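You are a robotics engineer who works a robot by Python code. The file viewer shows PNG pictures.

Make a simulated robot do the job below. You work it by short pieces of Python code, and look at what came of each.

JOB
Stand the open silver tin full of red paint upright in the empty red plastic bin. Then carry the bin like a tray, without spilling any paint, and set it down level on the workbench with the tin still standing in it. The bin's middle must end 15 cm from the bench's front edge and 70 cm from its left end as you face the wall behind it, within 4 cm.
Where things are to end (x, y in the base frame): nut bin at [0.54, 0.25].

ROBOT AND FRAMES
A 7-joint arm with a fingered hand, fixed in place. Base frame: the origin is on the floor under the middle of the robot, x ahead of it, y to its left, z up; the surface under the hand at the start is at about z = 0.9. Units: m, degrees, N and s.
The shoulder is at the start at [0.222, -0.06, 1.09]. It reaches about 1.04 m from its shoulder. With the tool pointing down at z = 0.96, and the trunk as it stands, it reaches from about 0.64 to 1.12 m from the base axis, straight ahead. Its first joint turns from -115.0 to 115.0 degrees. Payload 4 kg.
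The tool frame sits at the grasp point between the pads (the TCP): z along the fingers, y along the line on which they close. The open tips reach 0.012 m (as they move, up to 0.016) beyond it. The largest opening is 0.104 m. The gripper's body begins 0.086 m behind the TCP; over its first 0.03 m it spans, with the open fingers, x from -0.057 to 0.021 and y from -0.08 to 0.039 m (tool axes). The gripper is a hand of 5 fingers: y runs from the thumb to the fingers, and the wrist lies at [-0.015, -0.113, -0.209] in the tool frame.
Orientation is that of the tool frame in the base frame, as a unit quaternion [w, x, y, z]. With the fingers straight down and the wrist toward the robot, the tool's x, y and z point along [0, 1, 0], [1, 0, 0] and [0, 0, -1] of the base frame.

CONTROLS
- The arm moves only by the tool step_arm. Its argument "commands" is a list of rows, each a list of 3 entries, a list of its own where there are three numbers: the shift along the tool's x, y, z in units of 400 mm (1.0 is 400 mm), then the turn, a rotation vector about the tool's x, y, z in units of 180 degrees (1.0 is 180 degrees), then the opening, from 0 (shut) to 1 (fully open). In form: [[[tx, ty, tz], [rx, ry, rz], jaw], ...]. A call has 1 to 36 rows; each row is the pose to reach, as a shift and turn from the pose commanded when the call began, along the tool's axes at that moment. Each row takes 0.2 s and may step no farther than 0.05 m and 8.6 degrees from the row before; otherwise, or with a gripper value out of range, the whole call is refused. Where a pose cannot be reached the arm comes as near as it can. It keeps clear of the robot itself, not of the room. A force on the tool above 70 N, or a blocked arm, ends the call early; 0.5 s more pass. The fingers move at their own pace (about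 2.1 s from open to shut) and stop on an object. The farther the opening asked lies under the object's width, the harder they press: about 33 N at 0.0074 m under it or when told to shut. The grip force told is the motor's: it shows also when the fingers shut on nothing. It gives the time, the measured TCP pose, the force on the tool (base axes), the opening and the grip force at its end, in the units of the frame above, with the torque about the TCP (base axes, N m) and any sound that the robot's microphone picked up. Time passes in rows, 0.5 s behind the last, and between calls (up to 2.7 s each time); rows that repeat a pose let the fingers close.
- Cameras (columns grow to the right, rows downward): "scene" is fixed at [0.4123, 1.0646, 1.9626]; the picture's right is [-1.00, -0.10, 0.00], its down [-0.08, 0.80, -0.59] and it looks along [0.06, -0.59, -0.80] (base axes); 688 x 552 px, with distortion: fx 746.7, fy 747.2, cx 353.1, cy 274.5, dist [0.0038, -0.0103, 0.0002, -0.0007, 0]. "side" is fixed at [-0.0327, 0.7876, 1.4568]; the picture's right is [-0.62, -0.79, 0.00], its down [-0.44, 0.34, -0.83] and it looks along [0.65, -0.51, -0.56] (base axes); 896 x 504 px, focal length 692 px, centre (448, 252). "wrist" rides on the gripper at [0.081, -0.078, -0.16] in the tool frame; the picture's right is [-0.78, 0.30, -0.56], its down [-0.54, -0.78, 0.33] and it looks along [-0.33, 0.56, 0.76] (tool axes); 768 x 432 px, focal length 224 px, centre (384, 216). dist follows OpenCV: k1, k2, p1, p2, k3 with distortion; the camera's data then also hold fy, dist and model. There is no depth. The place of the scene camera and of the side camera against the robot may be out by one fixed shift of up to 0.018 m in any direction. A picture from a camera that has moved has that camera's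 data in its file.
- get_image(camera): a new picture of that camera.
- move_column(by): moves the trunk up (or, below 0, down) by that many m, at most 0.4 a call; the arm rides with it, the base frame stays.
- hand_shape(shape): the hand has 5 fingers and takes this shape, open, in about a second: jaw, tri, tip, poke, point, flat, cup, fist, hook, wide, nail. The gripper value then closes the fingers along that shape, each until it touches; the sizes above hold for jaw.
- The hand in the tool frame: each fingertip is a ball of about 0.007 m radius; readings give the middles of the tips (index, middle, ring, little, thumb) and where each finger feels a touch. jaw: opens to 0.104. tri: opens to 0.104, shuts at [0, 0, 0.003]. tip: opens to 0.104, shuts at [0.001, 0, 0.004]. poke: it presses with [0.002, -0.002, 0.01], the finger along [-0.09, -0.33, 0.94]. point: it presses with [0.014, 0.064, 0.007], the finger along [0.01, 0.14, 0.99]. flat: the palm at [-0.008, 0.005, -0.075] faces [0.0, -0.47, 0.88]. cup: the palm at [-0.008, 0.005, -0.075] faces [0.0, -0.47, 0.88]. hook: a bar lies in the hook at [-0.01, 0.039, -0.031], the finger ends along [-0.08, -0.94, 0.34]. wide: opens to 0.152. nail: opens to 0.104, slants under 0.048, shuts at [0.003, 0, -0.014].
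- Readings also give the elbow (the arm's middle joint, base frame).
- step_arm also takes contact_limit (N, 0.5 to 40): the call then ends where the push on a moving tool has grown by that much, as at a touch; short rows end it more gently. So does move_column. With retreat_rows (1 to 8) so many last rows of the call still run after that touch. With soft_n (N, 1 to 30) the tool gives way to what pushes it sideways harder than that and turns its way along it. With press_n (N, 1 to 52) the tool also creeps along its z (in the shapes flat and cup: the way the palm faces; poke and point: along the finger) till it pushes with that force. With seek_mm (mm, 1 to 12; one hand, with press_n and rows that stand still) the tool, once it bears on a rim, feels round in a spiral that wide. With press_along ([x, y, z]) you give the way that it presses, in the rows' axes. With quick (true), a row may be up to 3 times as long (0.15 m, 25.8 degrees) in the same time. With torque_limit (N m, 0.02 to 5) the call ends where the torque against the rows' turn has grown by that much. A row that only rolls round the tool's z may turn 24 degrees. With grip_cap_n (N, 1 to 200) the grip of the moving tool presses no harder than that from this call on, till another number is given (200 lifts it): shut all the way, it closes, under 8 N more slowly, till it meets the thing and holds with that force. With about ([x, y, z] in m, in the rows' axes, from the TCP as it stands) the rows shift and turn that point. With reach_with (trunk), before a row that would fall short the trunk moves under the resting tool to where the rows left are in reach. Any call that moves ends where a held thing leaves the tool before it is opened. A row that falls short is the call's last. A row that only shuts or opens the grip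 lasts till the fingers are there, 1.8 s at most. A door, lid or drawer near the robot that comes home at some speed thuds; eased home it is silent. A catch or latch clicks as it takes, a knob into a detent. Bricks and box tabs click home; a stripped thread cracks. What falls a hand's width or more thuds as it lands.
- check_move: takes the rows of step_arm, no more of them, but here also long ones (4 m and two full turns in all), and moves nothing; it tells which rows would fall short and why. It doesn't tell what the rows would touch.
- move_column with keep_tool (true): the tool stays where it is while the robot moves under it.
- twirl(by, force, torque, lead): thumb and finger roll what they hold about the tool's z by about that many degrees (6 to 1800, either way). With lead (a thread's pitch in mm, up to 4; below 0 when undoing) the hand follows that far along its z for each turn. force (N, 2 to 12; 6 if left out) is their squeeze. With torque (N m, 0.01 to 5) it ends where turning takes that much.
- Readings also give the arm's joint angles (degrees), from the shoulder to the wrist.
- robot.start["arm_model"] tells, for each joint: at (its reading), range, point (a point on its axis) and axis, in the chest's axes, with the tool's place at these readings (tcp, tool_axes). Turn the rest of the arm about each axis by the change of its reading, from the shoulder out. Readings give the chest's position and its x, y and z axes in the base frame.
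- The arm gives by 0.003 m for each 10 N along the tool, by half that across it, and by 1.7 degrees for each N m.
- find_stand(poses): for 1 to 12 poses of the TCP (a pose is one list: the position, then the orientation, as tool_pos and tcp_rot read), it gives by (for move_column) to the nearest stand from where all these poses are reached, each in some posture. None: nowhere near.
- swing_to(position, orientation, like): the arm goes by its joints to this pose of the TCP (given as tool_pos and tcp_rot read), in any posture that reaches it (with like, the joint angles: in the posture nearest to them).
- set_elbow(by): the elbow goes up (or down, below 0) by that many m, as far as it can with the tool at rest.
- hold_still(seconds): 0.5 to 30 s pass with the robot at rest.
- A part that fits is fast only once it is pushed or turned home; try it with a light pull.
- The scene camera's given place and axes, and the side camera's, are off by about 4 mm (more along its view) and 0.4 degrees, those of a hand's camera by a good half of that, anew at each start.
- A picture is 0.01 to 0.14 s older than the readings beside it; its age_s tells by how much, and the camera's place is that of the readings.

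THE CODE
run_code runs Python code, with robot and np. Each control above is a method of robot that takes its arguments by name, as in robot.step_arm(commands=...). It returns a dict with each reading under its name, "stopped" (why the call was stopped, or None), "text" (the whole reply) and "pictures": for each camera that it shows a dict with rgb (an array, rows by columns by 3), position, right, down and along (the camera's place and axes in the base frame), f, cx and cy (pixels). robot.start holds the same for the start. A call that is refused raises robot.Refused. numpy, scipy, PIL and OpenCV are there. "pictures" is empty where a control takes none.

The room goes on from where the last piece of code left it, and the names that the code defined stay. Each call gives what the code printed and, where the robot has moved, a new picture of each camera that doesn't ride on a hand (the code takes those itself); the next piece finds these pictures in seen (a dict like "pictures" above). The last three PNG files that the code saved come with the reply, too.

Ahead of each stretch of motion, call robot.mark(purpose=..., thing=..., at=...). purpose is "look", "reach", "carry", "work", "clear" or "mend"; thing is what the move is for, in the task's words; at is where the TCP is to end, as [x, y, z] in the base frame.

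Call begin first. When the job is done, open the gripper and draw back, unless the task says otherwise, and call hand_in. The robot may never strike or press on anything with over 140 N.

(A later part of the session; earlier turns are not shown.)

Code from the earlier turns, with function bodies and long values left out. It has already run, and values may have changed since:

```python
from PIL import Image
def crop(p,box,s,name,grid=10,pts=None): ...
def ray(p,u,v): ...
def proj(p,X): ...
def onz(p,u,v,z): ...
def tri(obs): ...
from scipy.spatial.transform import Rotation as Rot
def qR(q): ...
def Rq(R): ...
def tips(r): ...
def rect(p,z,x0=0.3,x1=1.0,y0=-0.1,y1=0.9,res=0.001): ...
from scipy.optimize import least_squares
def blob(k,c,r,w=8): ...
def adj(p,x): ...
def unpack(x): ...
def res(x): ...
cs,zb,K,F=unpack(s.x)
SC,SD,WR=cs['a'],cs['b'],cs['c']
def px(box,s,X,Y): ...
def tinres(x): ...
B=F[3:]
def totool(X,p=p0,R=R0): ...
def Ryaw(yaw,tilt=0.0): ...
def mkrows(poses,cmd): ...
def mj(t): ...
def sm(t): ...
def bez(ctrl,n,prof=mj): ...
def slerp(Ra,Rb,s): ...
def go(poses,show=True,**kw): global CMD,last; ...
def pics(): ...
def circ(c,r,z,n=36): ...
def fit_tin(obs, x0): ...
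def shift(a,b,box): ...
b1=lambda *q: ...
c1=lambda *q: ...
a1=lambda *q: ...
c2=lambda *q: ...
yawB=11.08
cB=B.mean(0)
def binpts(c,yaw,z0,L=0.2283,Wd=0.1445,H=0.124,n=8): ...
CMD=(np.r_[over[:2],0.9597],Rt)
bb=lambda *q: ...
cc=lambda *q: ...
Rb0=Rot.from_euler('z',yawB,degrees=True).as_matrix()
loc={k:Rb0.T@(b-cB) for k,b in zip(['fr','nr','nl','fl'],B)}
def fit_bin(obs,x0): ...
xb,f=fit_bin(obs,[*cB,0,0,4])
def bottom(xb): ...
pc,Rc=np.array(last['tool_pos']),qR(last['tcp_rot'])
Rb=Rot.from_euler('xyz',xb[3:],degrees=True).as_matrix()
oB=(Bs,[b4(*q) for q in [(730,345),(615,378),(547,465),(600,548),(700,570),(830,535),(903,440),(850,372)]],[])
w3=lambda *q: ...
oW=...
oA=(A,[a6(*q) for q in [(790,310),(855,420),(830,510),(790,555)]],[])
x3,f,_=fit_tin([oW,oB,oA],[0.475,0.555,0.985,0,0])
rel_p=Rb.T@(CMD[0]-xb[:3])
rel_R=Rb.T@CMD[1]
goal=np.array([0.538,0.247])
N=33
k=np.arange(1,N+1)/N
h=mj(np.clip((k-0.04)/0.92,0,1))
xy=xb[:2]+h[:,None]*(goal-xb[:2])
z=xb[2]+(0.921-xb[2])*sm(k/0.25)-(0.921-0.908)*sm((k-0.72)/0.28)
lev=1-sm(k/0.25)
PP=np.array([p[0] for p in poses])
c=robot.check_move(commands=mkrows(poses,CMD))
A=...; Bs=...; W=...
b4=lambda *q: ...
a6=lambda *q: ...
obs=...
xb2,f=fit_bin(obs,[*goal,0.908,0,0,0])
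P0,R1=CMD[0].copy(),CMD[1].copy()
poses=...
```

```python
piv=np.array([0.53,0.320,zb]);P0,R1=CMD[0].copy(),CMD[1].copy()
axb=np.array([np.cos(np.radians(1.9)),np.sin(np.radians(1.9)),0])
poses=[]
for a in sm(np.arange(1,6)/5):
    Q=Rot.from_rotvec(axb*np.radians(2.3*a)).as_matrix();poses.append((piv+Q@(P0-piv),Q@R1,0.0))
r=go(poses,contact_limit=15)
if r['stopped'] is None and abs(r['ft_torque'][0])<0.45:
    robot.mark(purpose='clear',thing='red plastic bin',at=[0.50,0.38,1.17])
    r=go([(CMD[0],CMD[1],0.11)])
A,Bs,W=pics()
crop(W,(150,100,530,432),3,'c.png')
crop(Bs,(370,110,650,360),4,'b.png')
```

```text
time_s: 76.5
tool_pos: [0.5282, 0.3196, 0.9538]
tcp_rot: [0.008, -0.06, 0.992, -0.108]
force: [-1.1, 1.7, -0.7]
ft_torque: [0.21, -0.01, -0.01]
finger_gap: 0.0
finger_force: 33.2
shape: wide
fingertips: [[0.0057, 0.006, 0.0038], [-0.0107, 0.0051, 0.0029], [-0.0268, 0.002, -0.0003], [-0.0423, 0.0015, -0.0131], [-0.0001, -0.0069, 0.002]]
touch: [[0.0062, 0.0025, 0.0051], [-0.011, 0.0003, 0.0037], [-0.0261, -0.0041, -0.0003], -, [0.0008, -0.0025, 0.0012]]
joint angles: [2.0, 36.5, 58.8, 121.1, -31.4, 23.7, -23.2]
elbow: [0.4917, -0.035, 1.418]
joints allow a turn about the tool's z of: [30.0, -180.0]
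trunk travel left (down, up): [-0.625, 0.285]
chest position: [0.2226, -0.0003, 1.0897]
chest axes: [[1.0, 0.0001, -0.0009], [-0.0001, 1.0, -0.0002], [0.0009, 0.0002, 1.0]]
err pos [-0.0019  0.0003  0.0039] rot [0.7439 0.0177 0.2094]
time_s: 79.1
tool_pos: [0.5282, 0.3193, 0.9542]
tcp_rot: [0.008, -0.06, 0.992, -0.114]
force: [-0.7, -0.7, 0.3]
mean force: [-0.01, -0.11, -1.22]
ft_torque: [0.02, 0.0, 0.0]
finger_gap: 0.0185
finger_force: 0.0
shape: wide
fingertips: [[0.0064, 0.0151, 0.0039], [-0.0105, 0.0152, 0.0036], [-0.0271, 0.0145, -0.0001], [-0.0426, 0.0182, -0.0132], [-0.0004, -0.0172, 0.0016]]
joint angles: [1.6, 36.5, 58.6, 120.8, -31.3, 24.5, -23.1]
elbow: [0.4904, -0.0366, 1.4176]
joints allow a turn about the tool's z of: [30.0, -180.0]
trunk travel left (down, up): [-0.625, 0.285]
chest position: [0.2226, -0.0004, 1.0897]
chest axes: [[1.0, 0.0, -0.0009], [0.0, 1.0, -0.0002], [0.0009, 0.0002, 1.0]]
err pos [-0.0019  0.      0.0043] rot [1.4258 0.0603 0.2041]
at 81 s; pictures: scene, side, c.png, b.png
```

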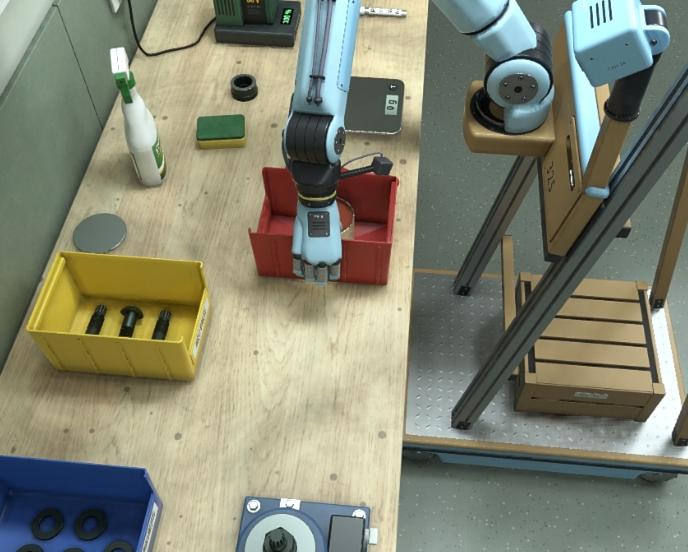

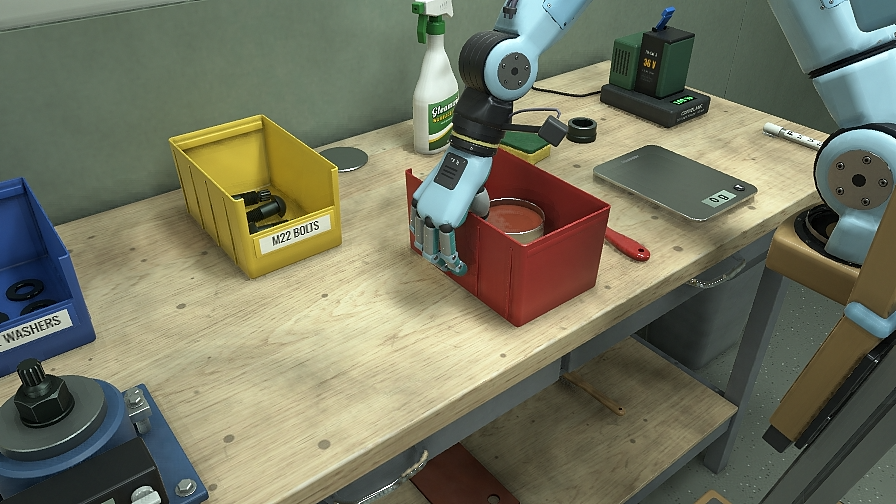

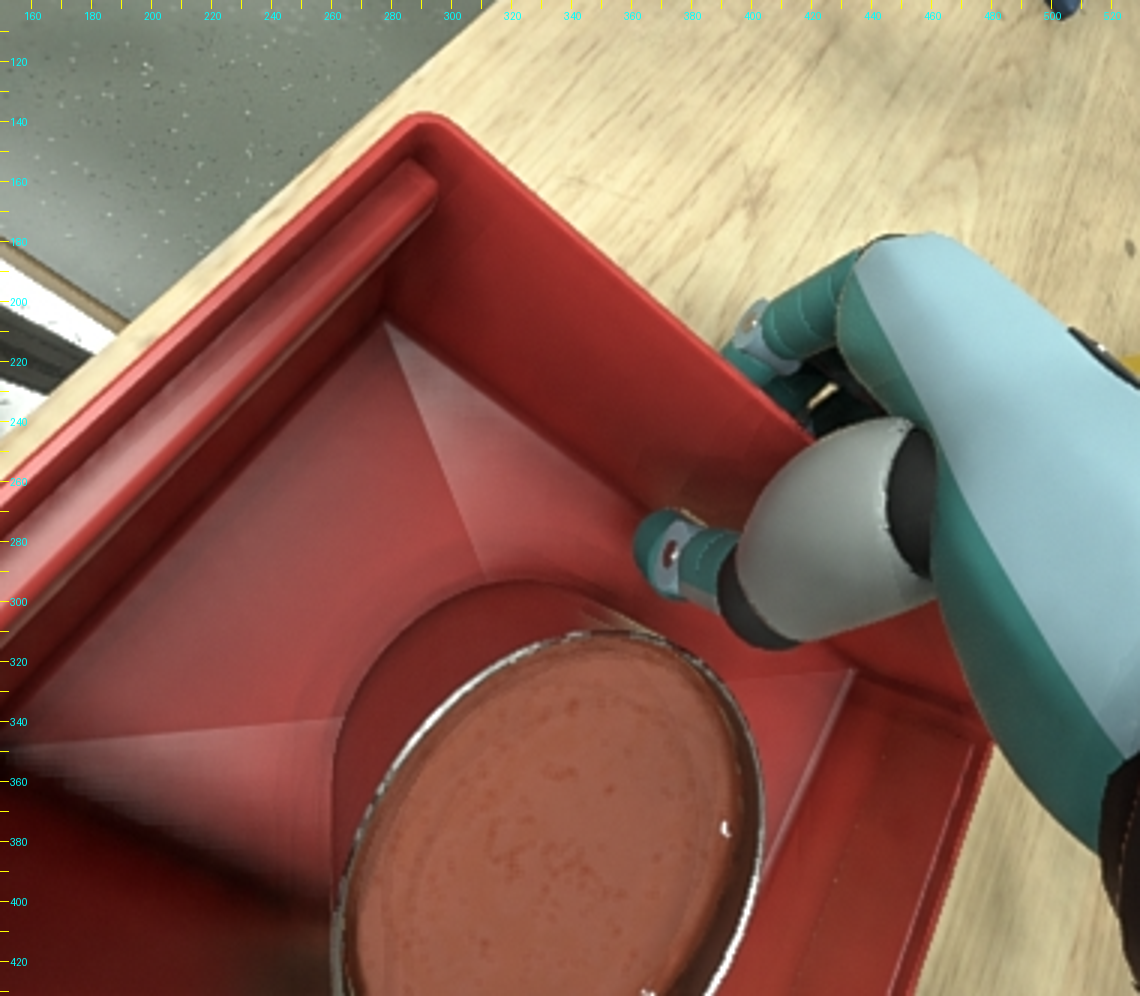

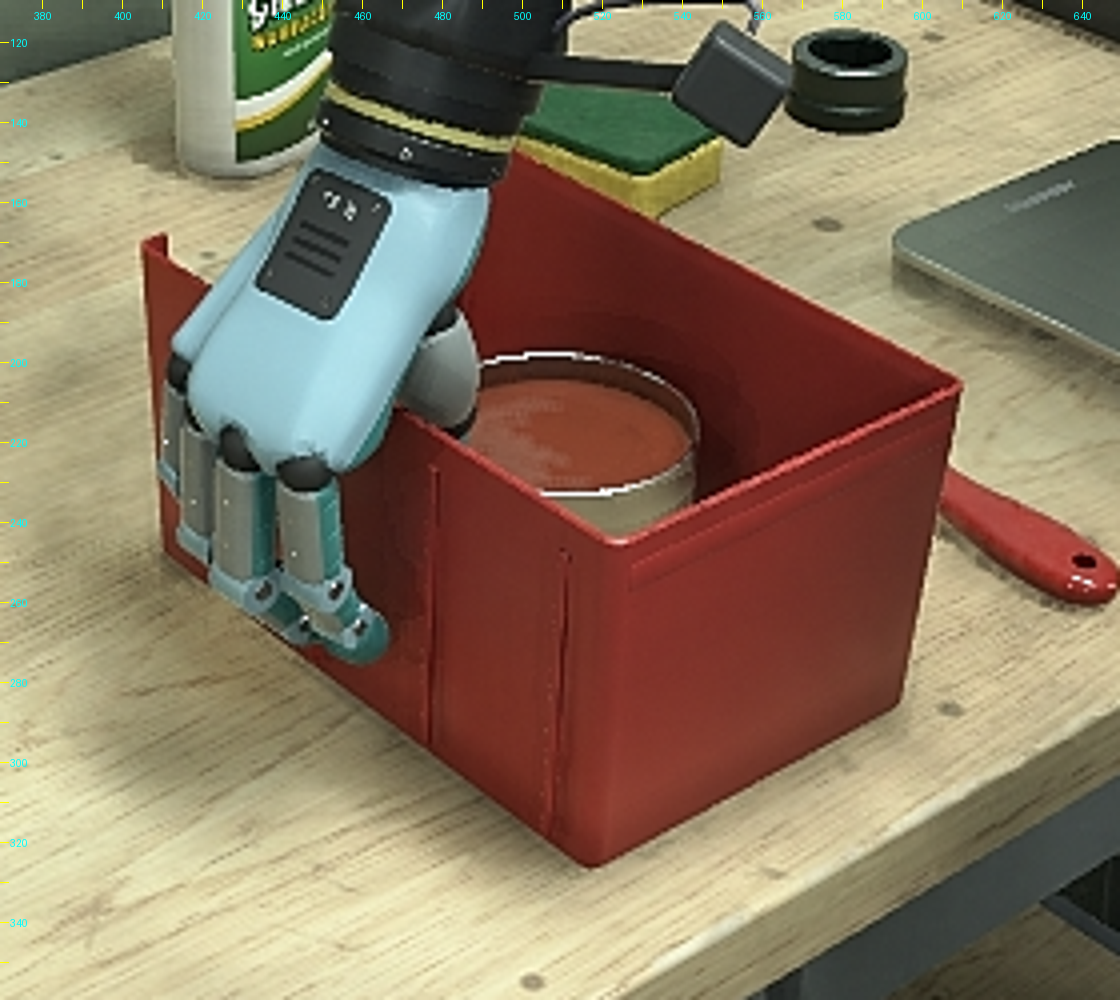

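```python
P0,R1=CMD[0].copy(),CMD[1].copy()
N=16;k=np.arange(1,N+1)/N
z=P0[2]+(1.17-P0[2])*mj(k)
h=sm((z-1.045)/(1.17-1.045))
xy=P0[:2]+h[:,None]*(np.array([0.50,0.38])-P0[:2])
jaw=np.where(z<1.05,0.11,1.0)
poses=[(np.r_[a,b],R1,j) for a,b,j in zip(xy,z,jaw)]
print(np.linalg.norm(np.diff(np.c_[xy,z],axis=0),axis=1).max())
r=go(poses)
A,Bs,W=pics()
X=binpts(np.array([0.54,0.25,0]),0,zb)
Image.fromarray(W['rgb']).resize((1536,864),Image.LANCZOS).save('c.png')
crop(Bs,(370,110,650,360),4,'b.png',pts=proj(Bs,X))
crop(A,(230,150,420,310),6,'a.png',pts=proj(A,X))
```

```text
0.030410684356752
time_s: 87.9
tool_pos: [0.4979, 0.38, 1.1718]
tcp_rot: [0.007, -0.061, 0.993, -0.104]
force: [-0.5, 0.5, 0.7]
ft_torque: [0.02, -0.01, -0.03]
finger_gap: 0.1514
finger_force: 0.2
shape: wide
fingertips: [[0.0067, 0.0833, -0.0137], [-0.0118, 0.083, -0.0126], [-0.0279, 0.0834, -0.016], [-0.0444, 0.0761, -0.0361], [0.0004, -0.083, -0.0153]]
joint angles: [7.2, 26.9, 78.8, 101.3, -17.2, 51.4, -23.9]
elbow: [0.4244, -0.0454, 1.4626]
joints allow a turn about the tool's z of: [180.0, -100.0]
trunk travel left (down, up): [-0.625, 0.285]
chest position: [0.2226, -0.0003, 1.0893]
chest axes: [[1.0, 0.0, -0.0008], [0.0, 1.0, -0.0002], [0.0008, 0.0002, 1.0]]
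err pos [-0.0021  0.      0.0018] rot [0.2689 0.0923 0.0945]
at 90 s; pictures: scene, side, c.png, b.png, a.png
```

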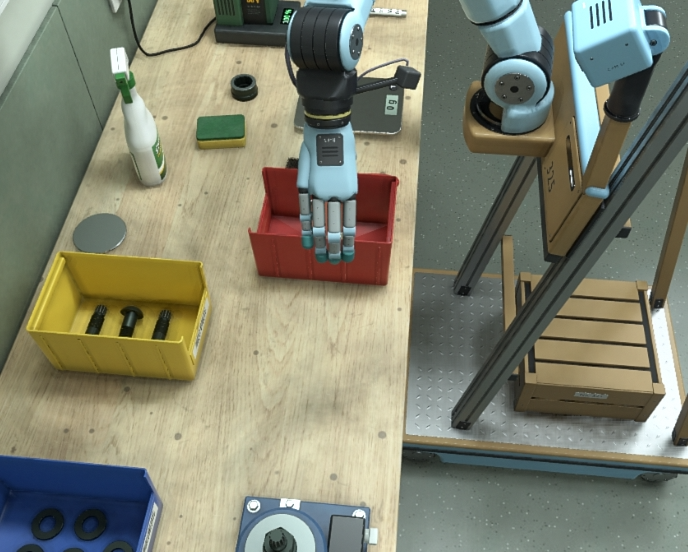

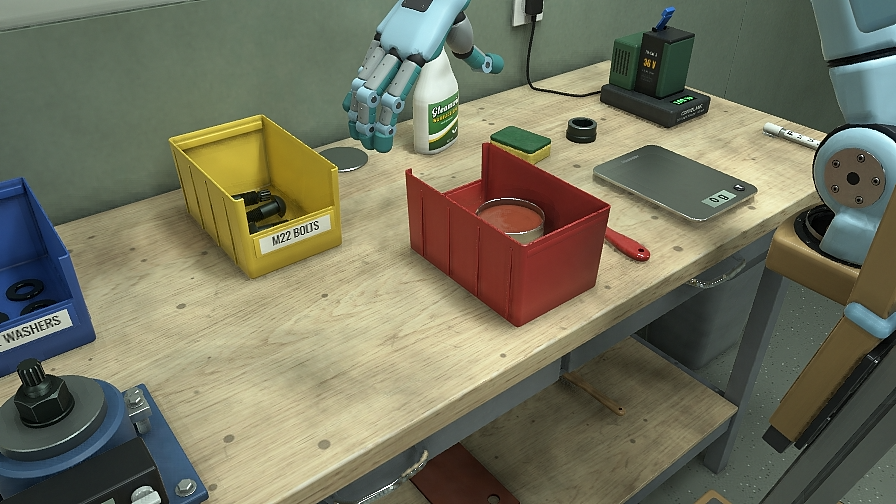

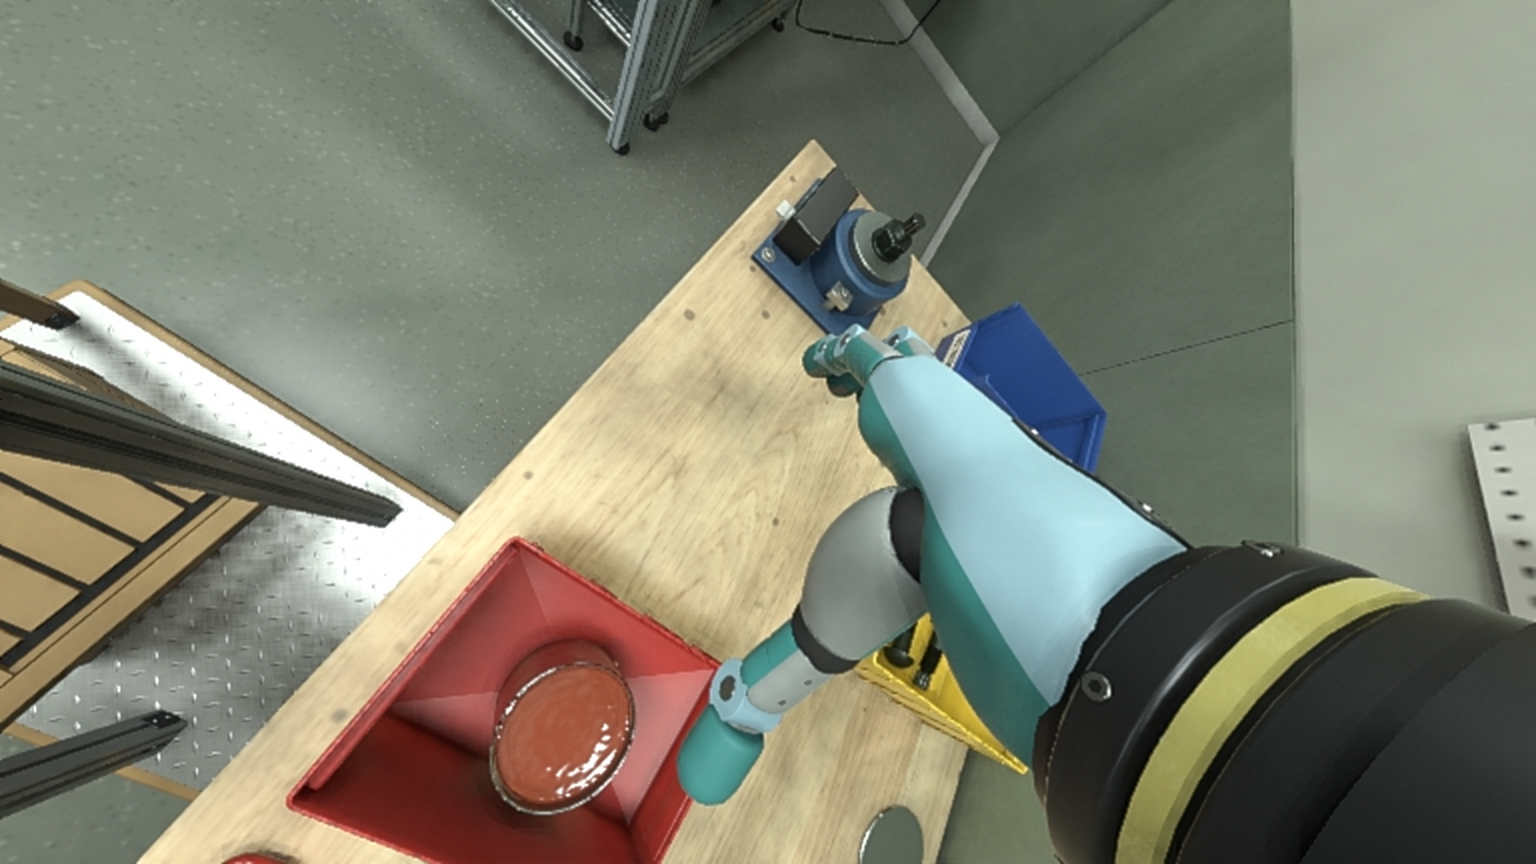

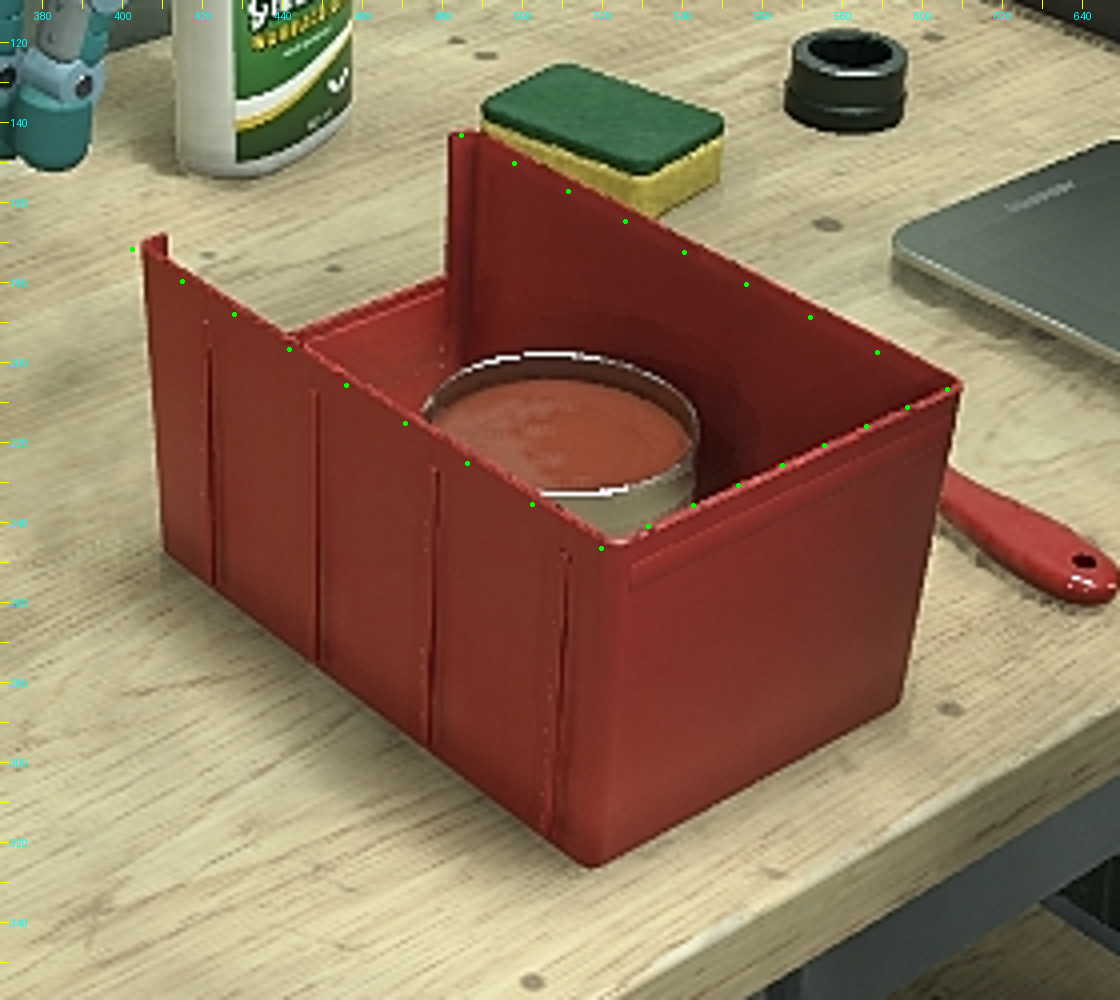

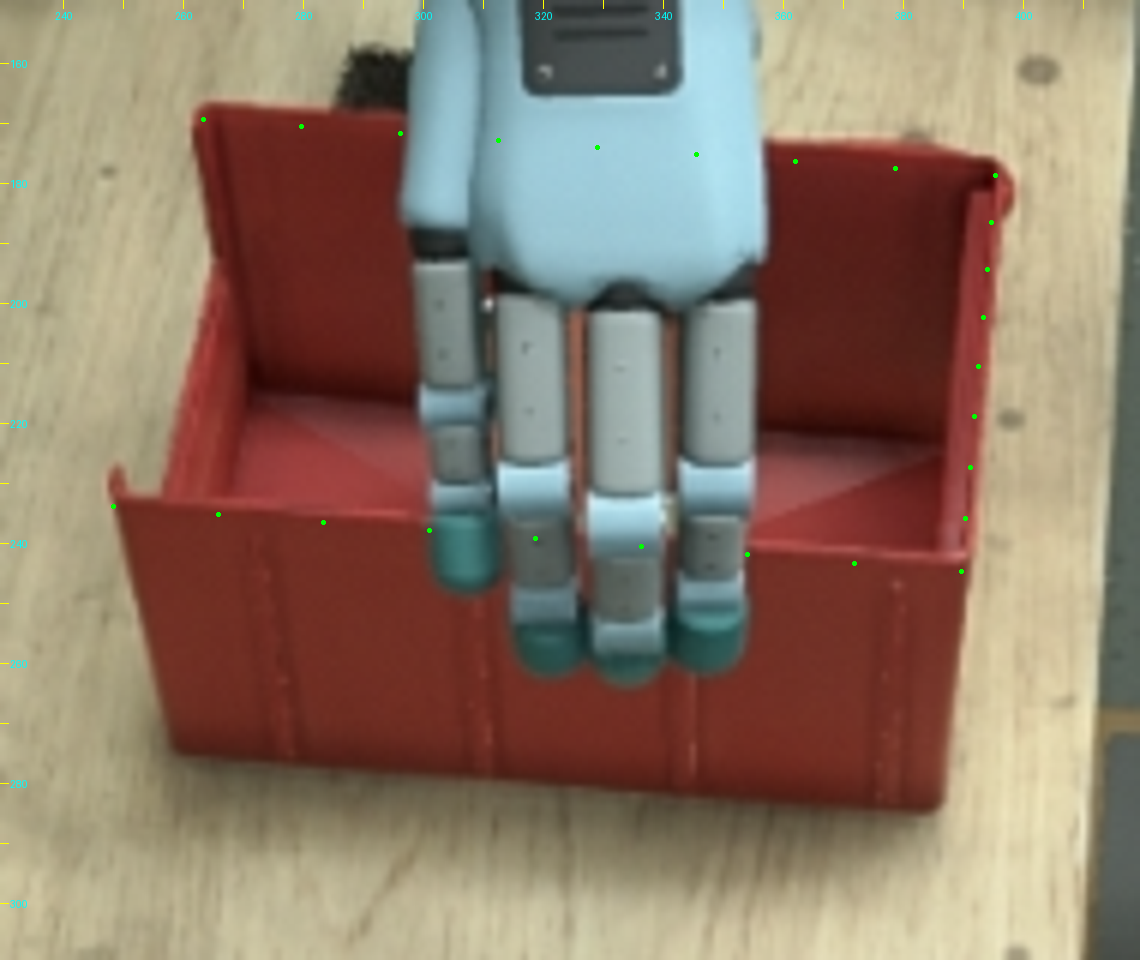

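```python
obs=[(Bs,'fl',b4(144,246)),(Bs,'nl',b4(617,543)),(Bs,'nr',b4(958,384)),(Bs,'fr',b4(472,134)),(Bs,'bnl',b4(594,864)),(Bs,'bnr',b4(898,702)),(Bs,'bfl',b4(167,551)),
(A,'fr',a6(202,109)),(A,'fl',a6(118,498)),(A,'nl',a6(966,557)),(A,'nr',a6(997,162)),(A,'bfl',a6(176,750)),(A,'bnl',a6(938,810))]
xf,f=fit_bin(obs,[*goal,zb,0,0,0]);print('bin',xf)
corner=onz(W,813/2,139/2,zb);print('bench front-left corner',corner,'-> from front',xf[0]-0.383,'from left',corner[1]-xf[1])
oB=(Bs,[b4(*q) for q in [(550,353),(470,372),(425,410),(590,494),(670,472),(697,430),(660,382)]],[])
oW=(W,[(a/2-.25,b/2-.25) for a,b in [(585,662),(530,686),(492,755),(510,803),(545,813),(605,785),(634,720),(620,676)]],[(a/2-.25,b/2-.25) for a,b in [(570,641),(520,660)]])
x4,f,_=fit_tin([oW,oB],[0.54,0.232,0.977,0,0]);print('tin',x4[:3],np.degrees(x4[3:]))
xs,_,_=fit_tin([oB],x4)
pz=least_squares(lambda z:[np.linalg.norm(onz(Bs,*b4(*q),z[0])[:2]-onz(Bs,*b4(559,423),0.977)[:2])-0.044 for q in [(560,379),(480,392),(640,395)]],[0.967]).x
print('paint below rim',0.977-pz)
```

```text
bin [ 0.5404  0.2443  0.8991 -0.1445 -0.1303  0.3292]
bench front-left corner [0.3875 0.9405 0.8992] -> from front 0.15738329226600023 from left 0.6962437601999312
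tin [0.5421 0.2317 0.9756] [0.9471 2.3302]
paint below rim [0.0085]
at 90 s; pictures: none, as the robot has not moved
```

Request:
hand_in()

```text
Handed in.
```

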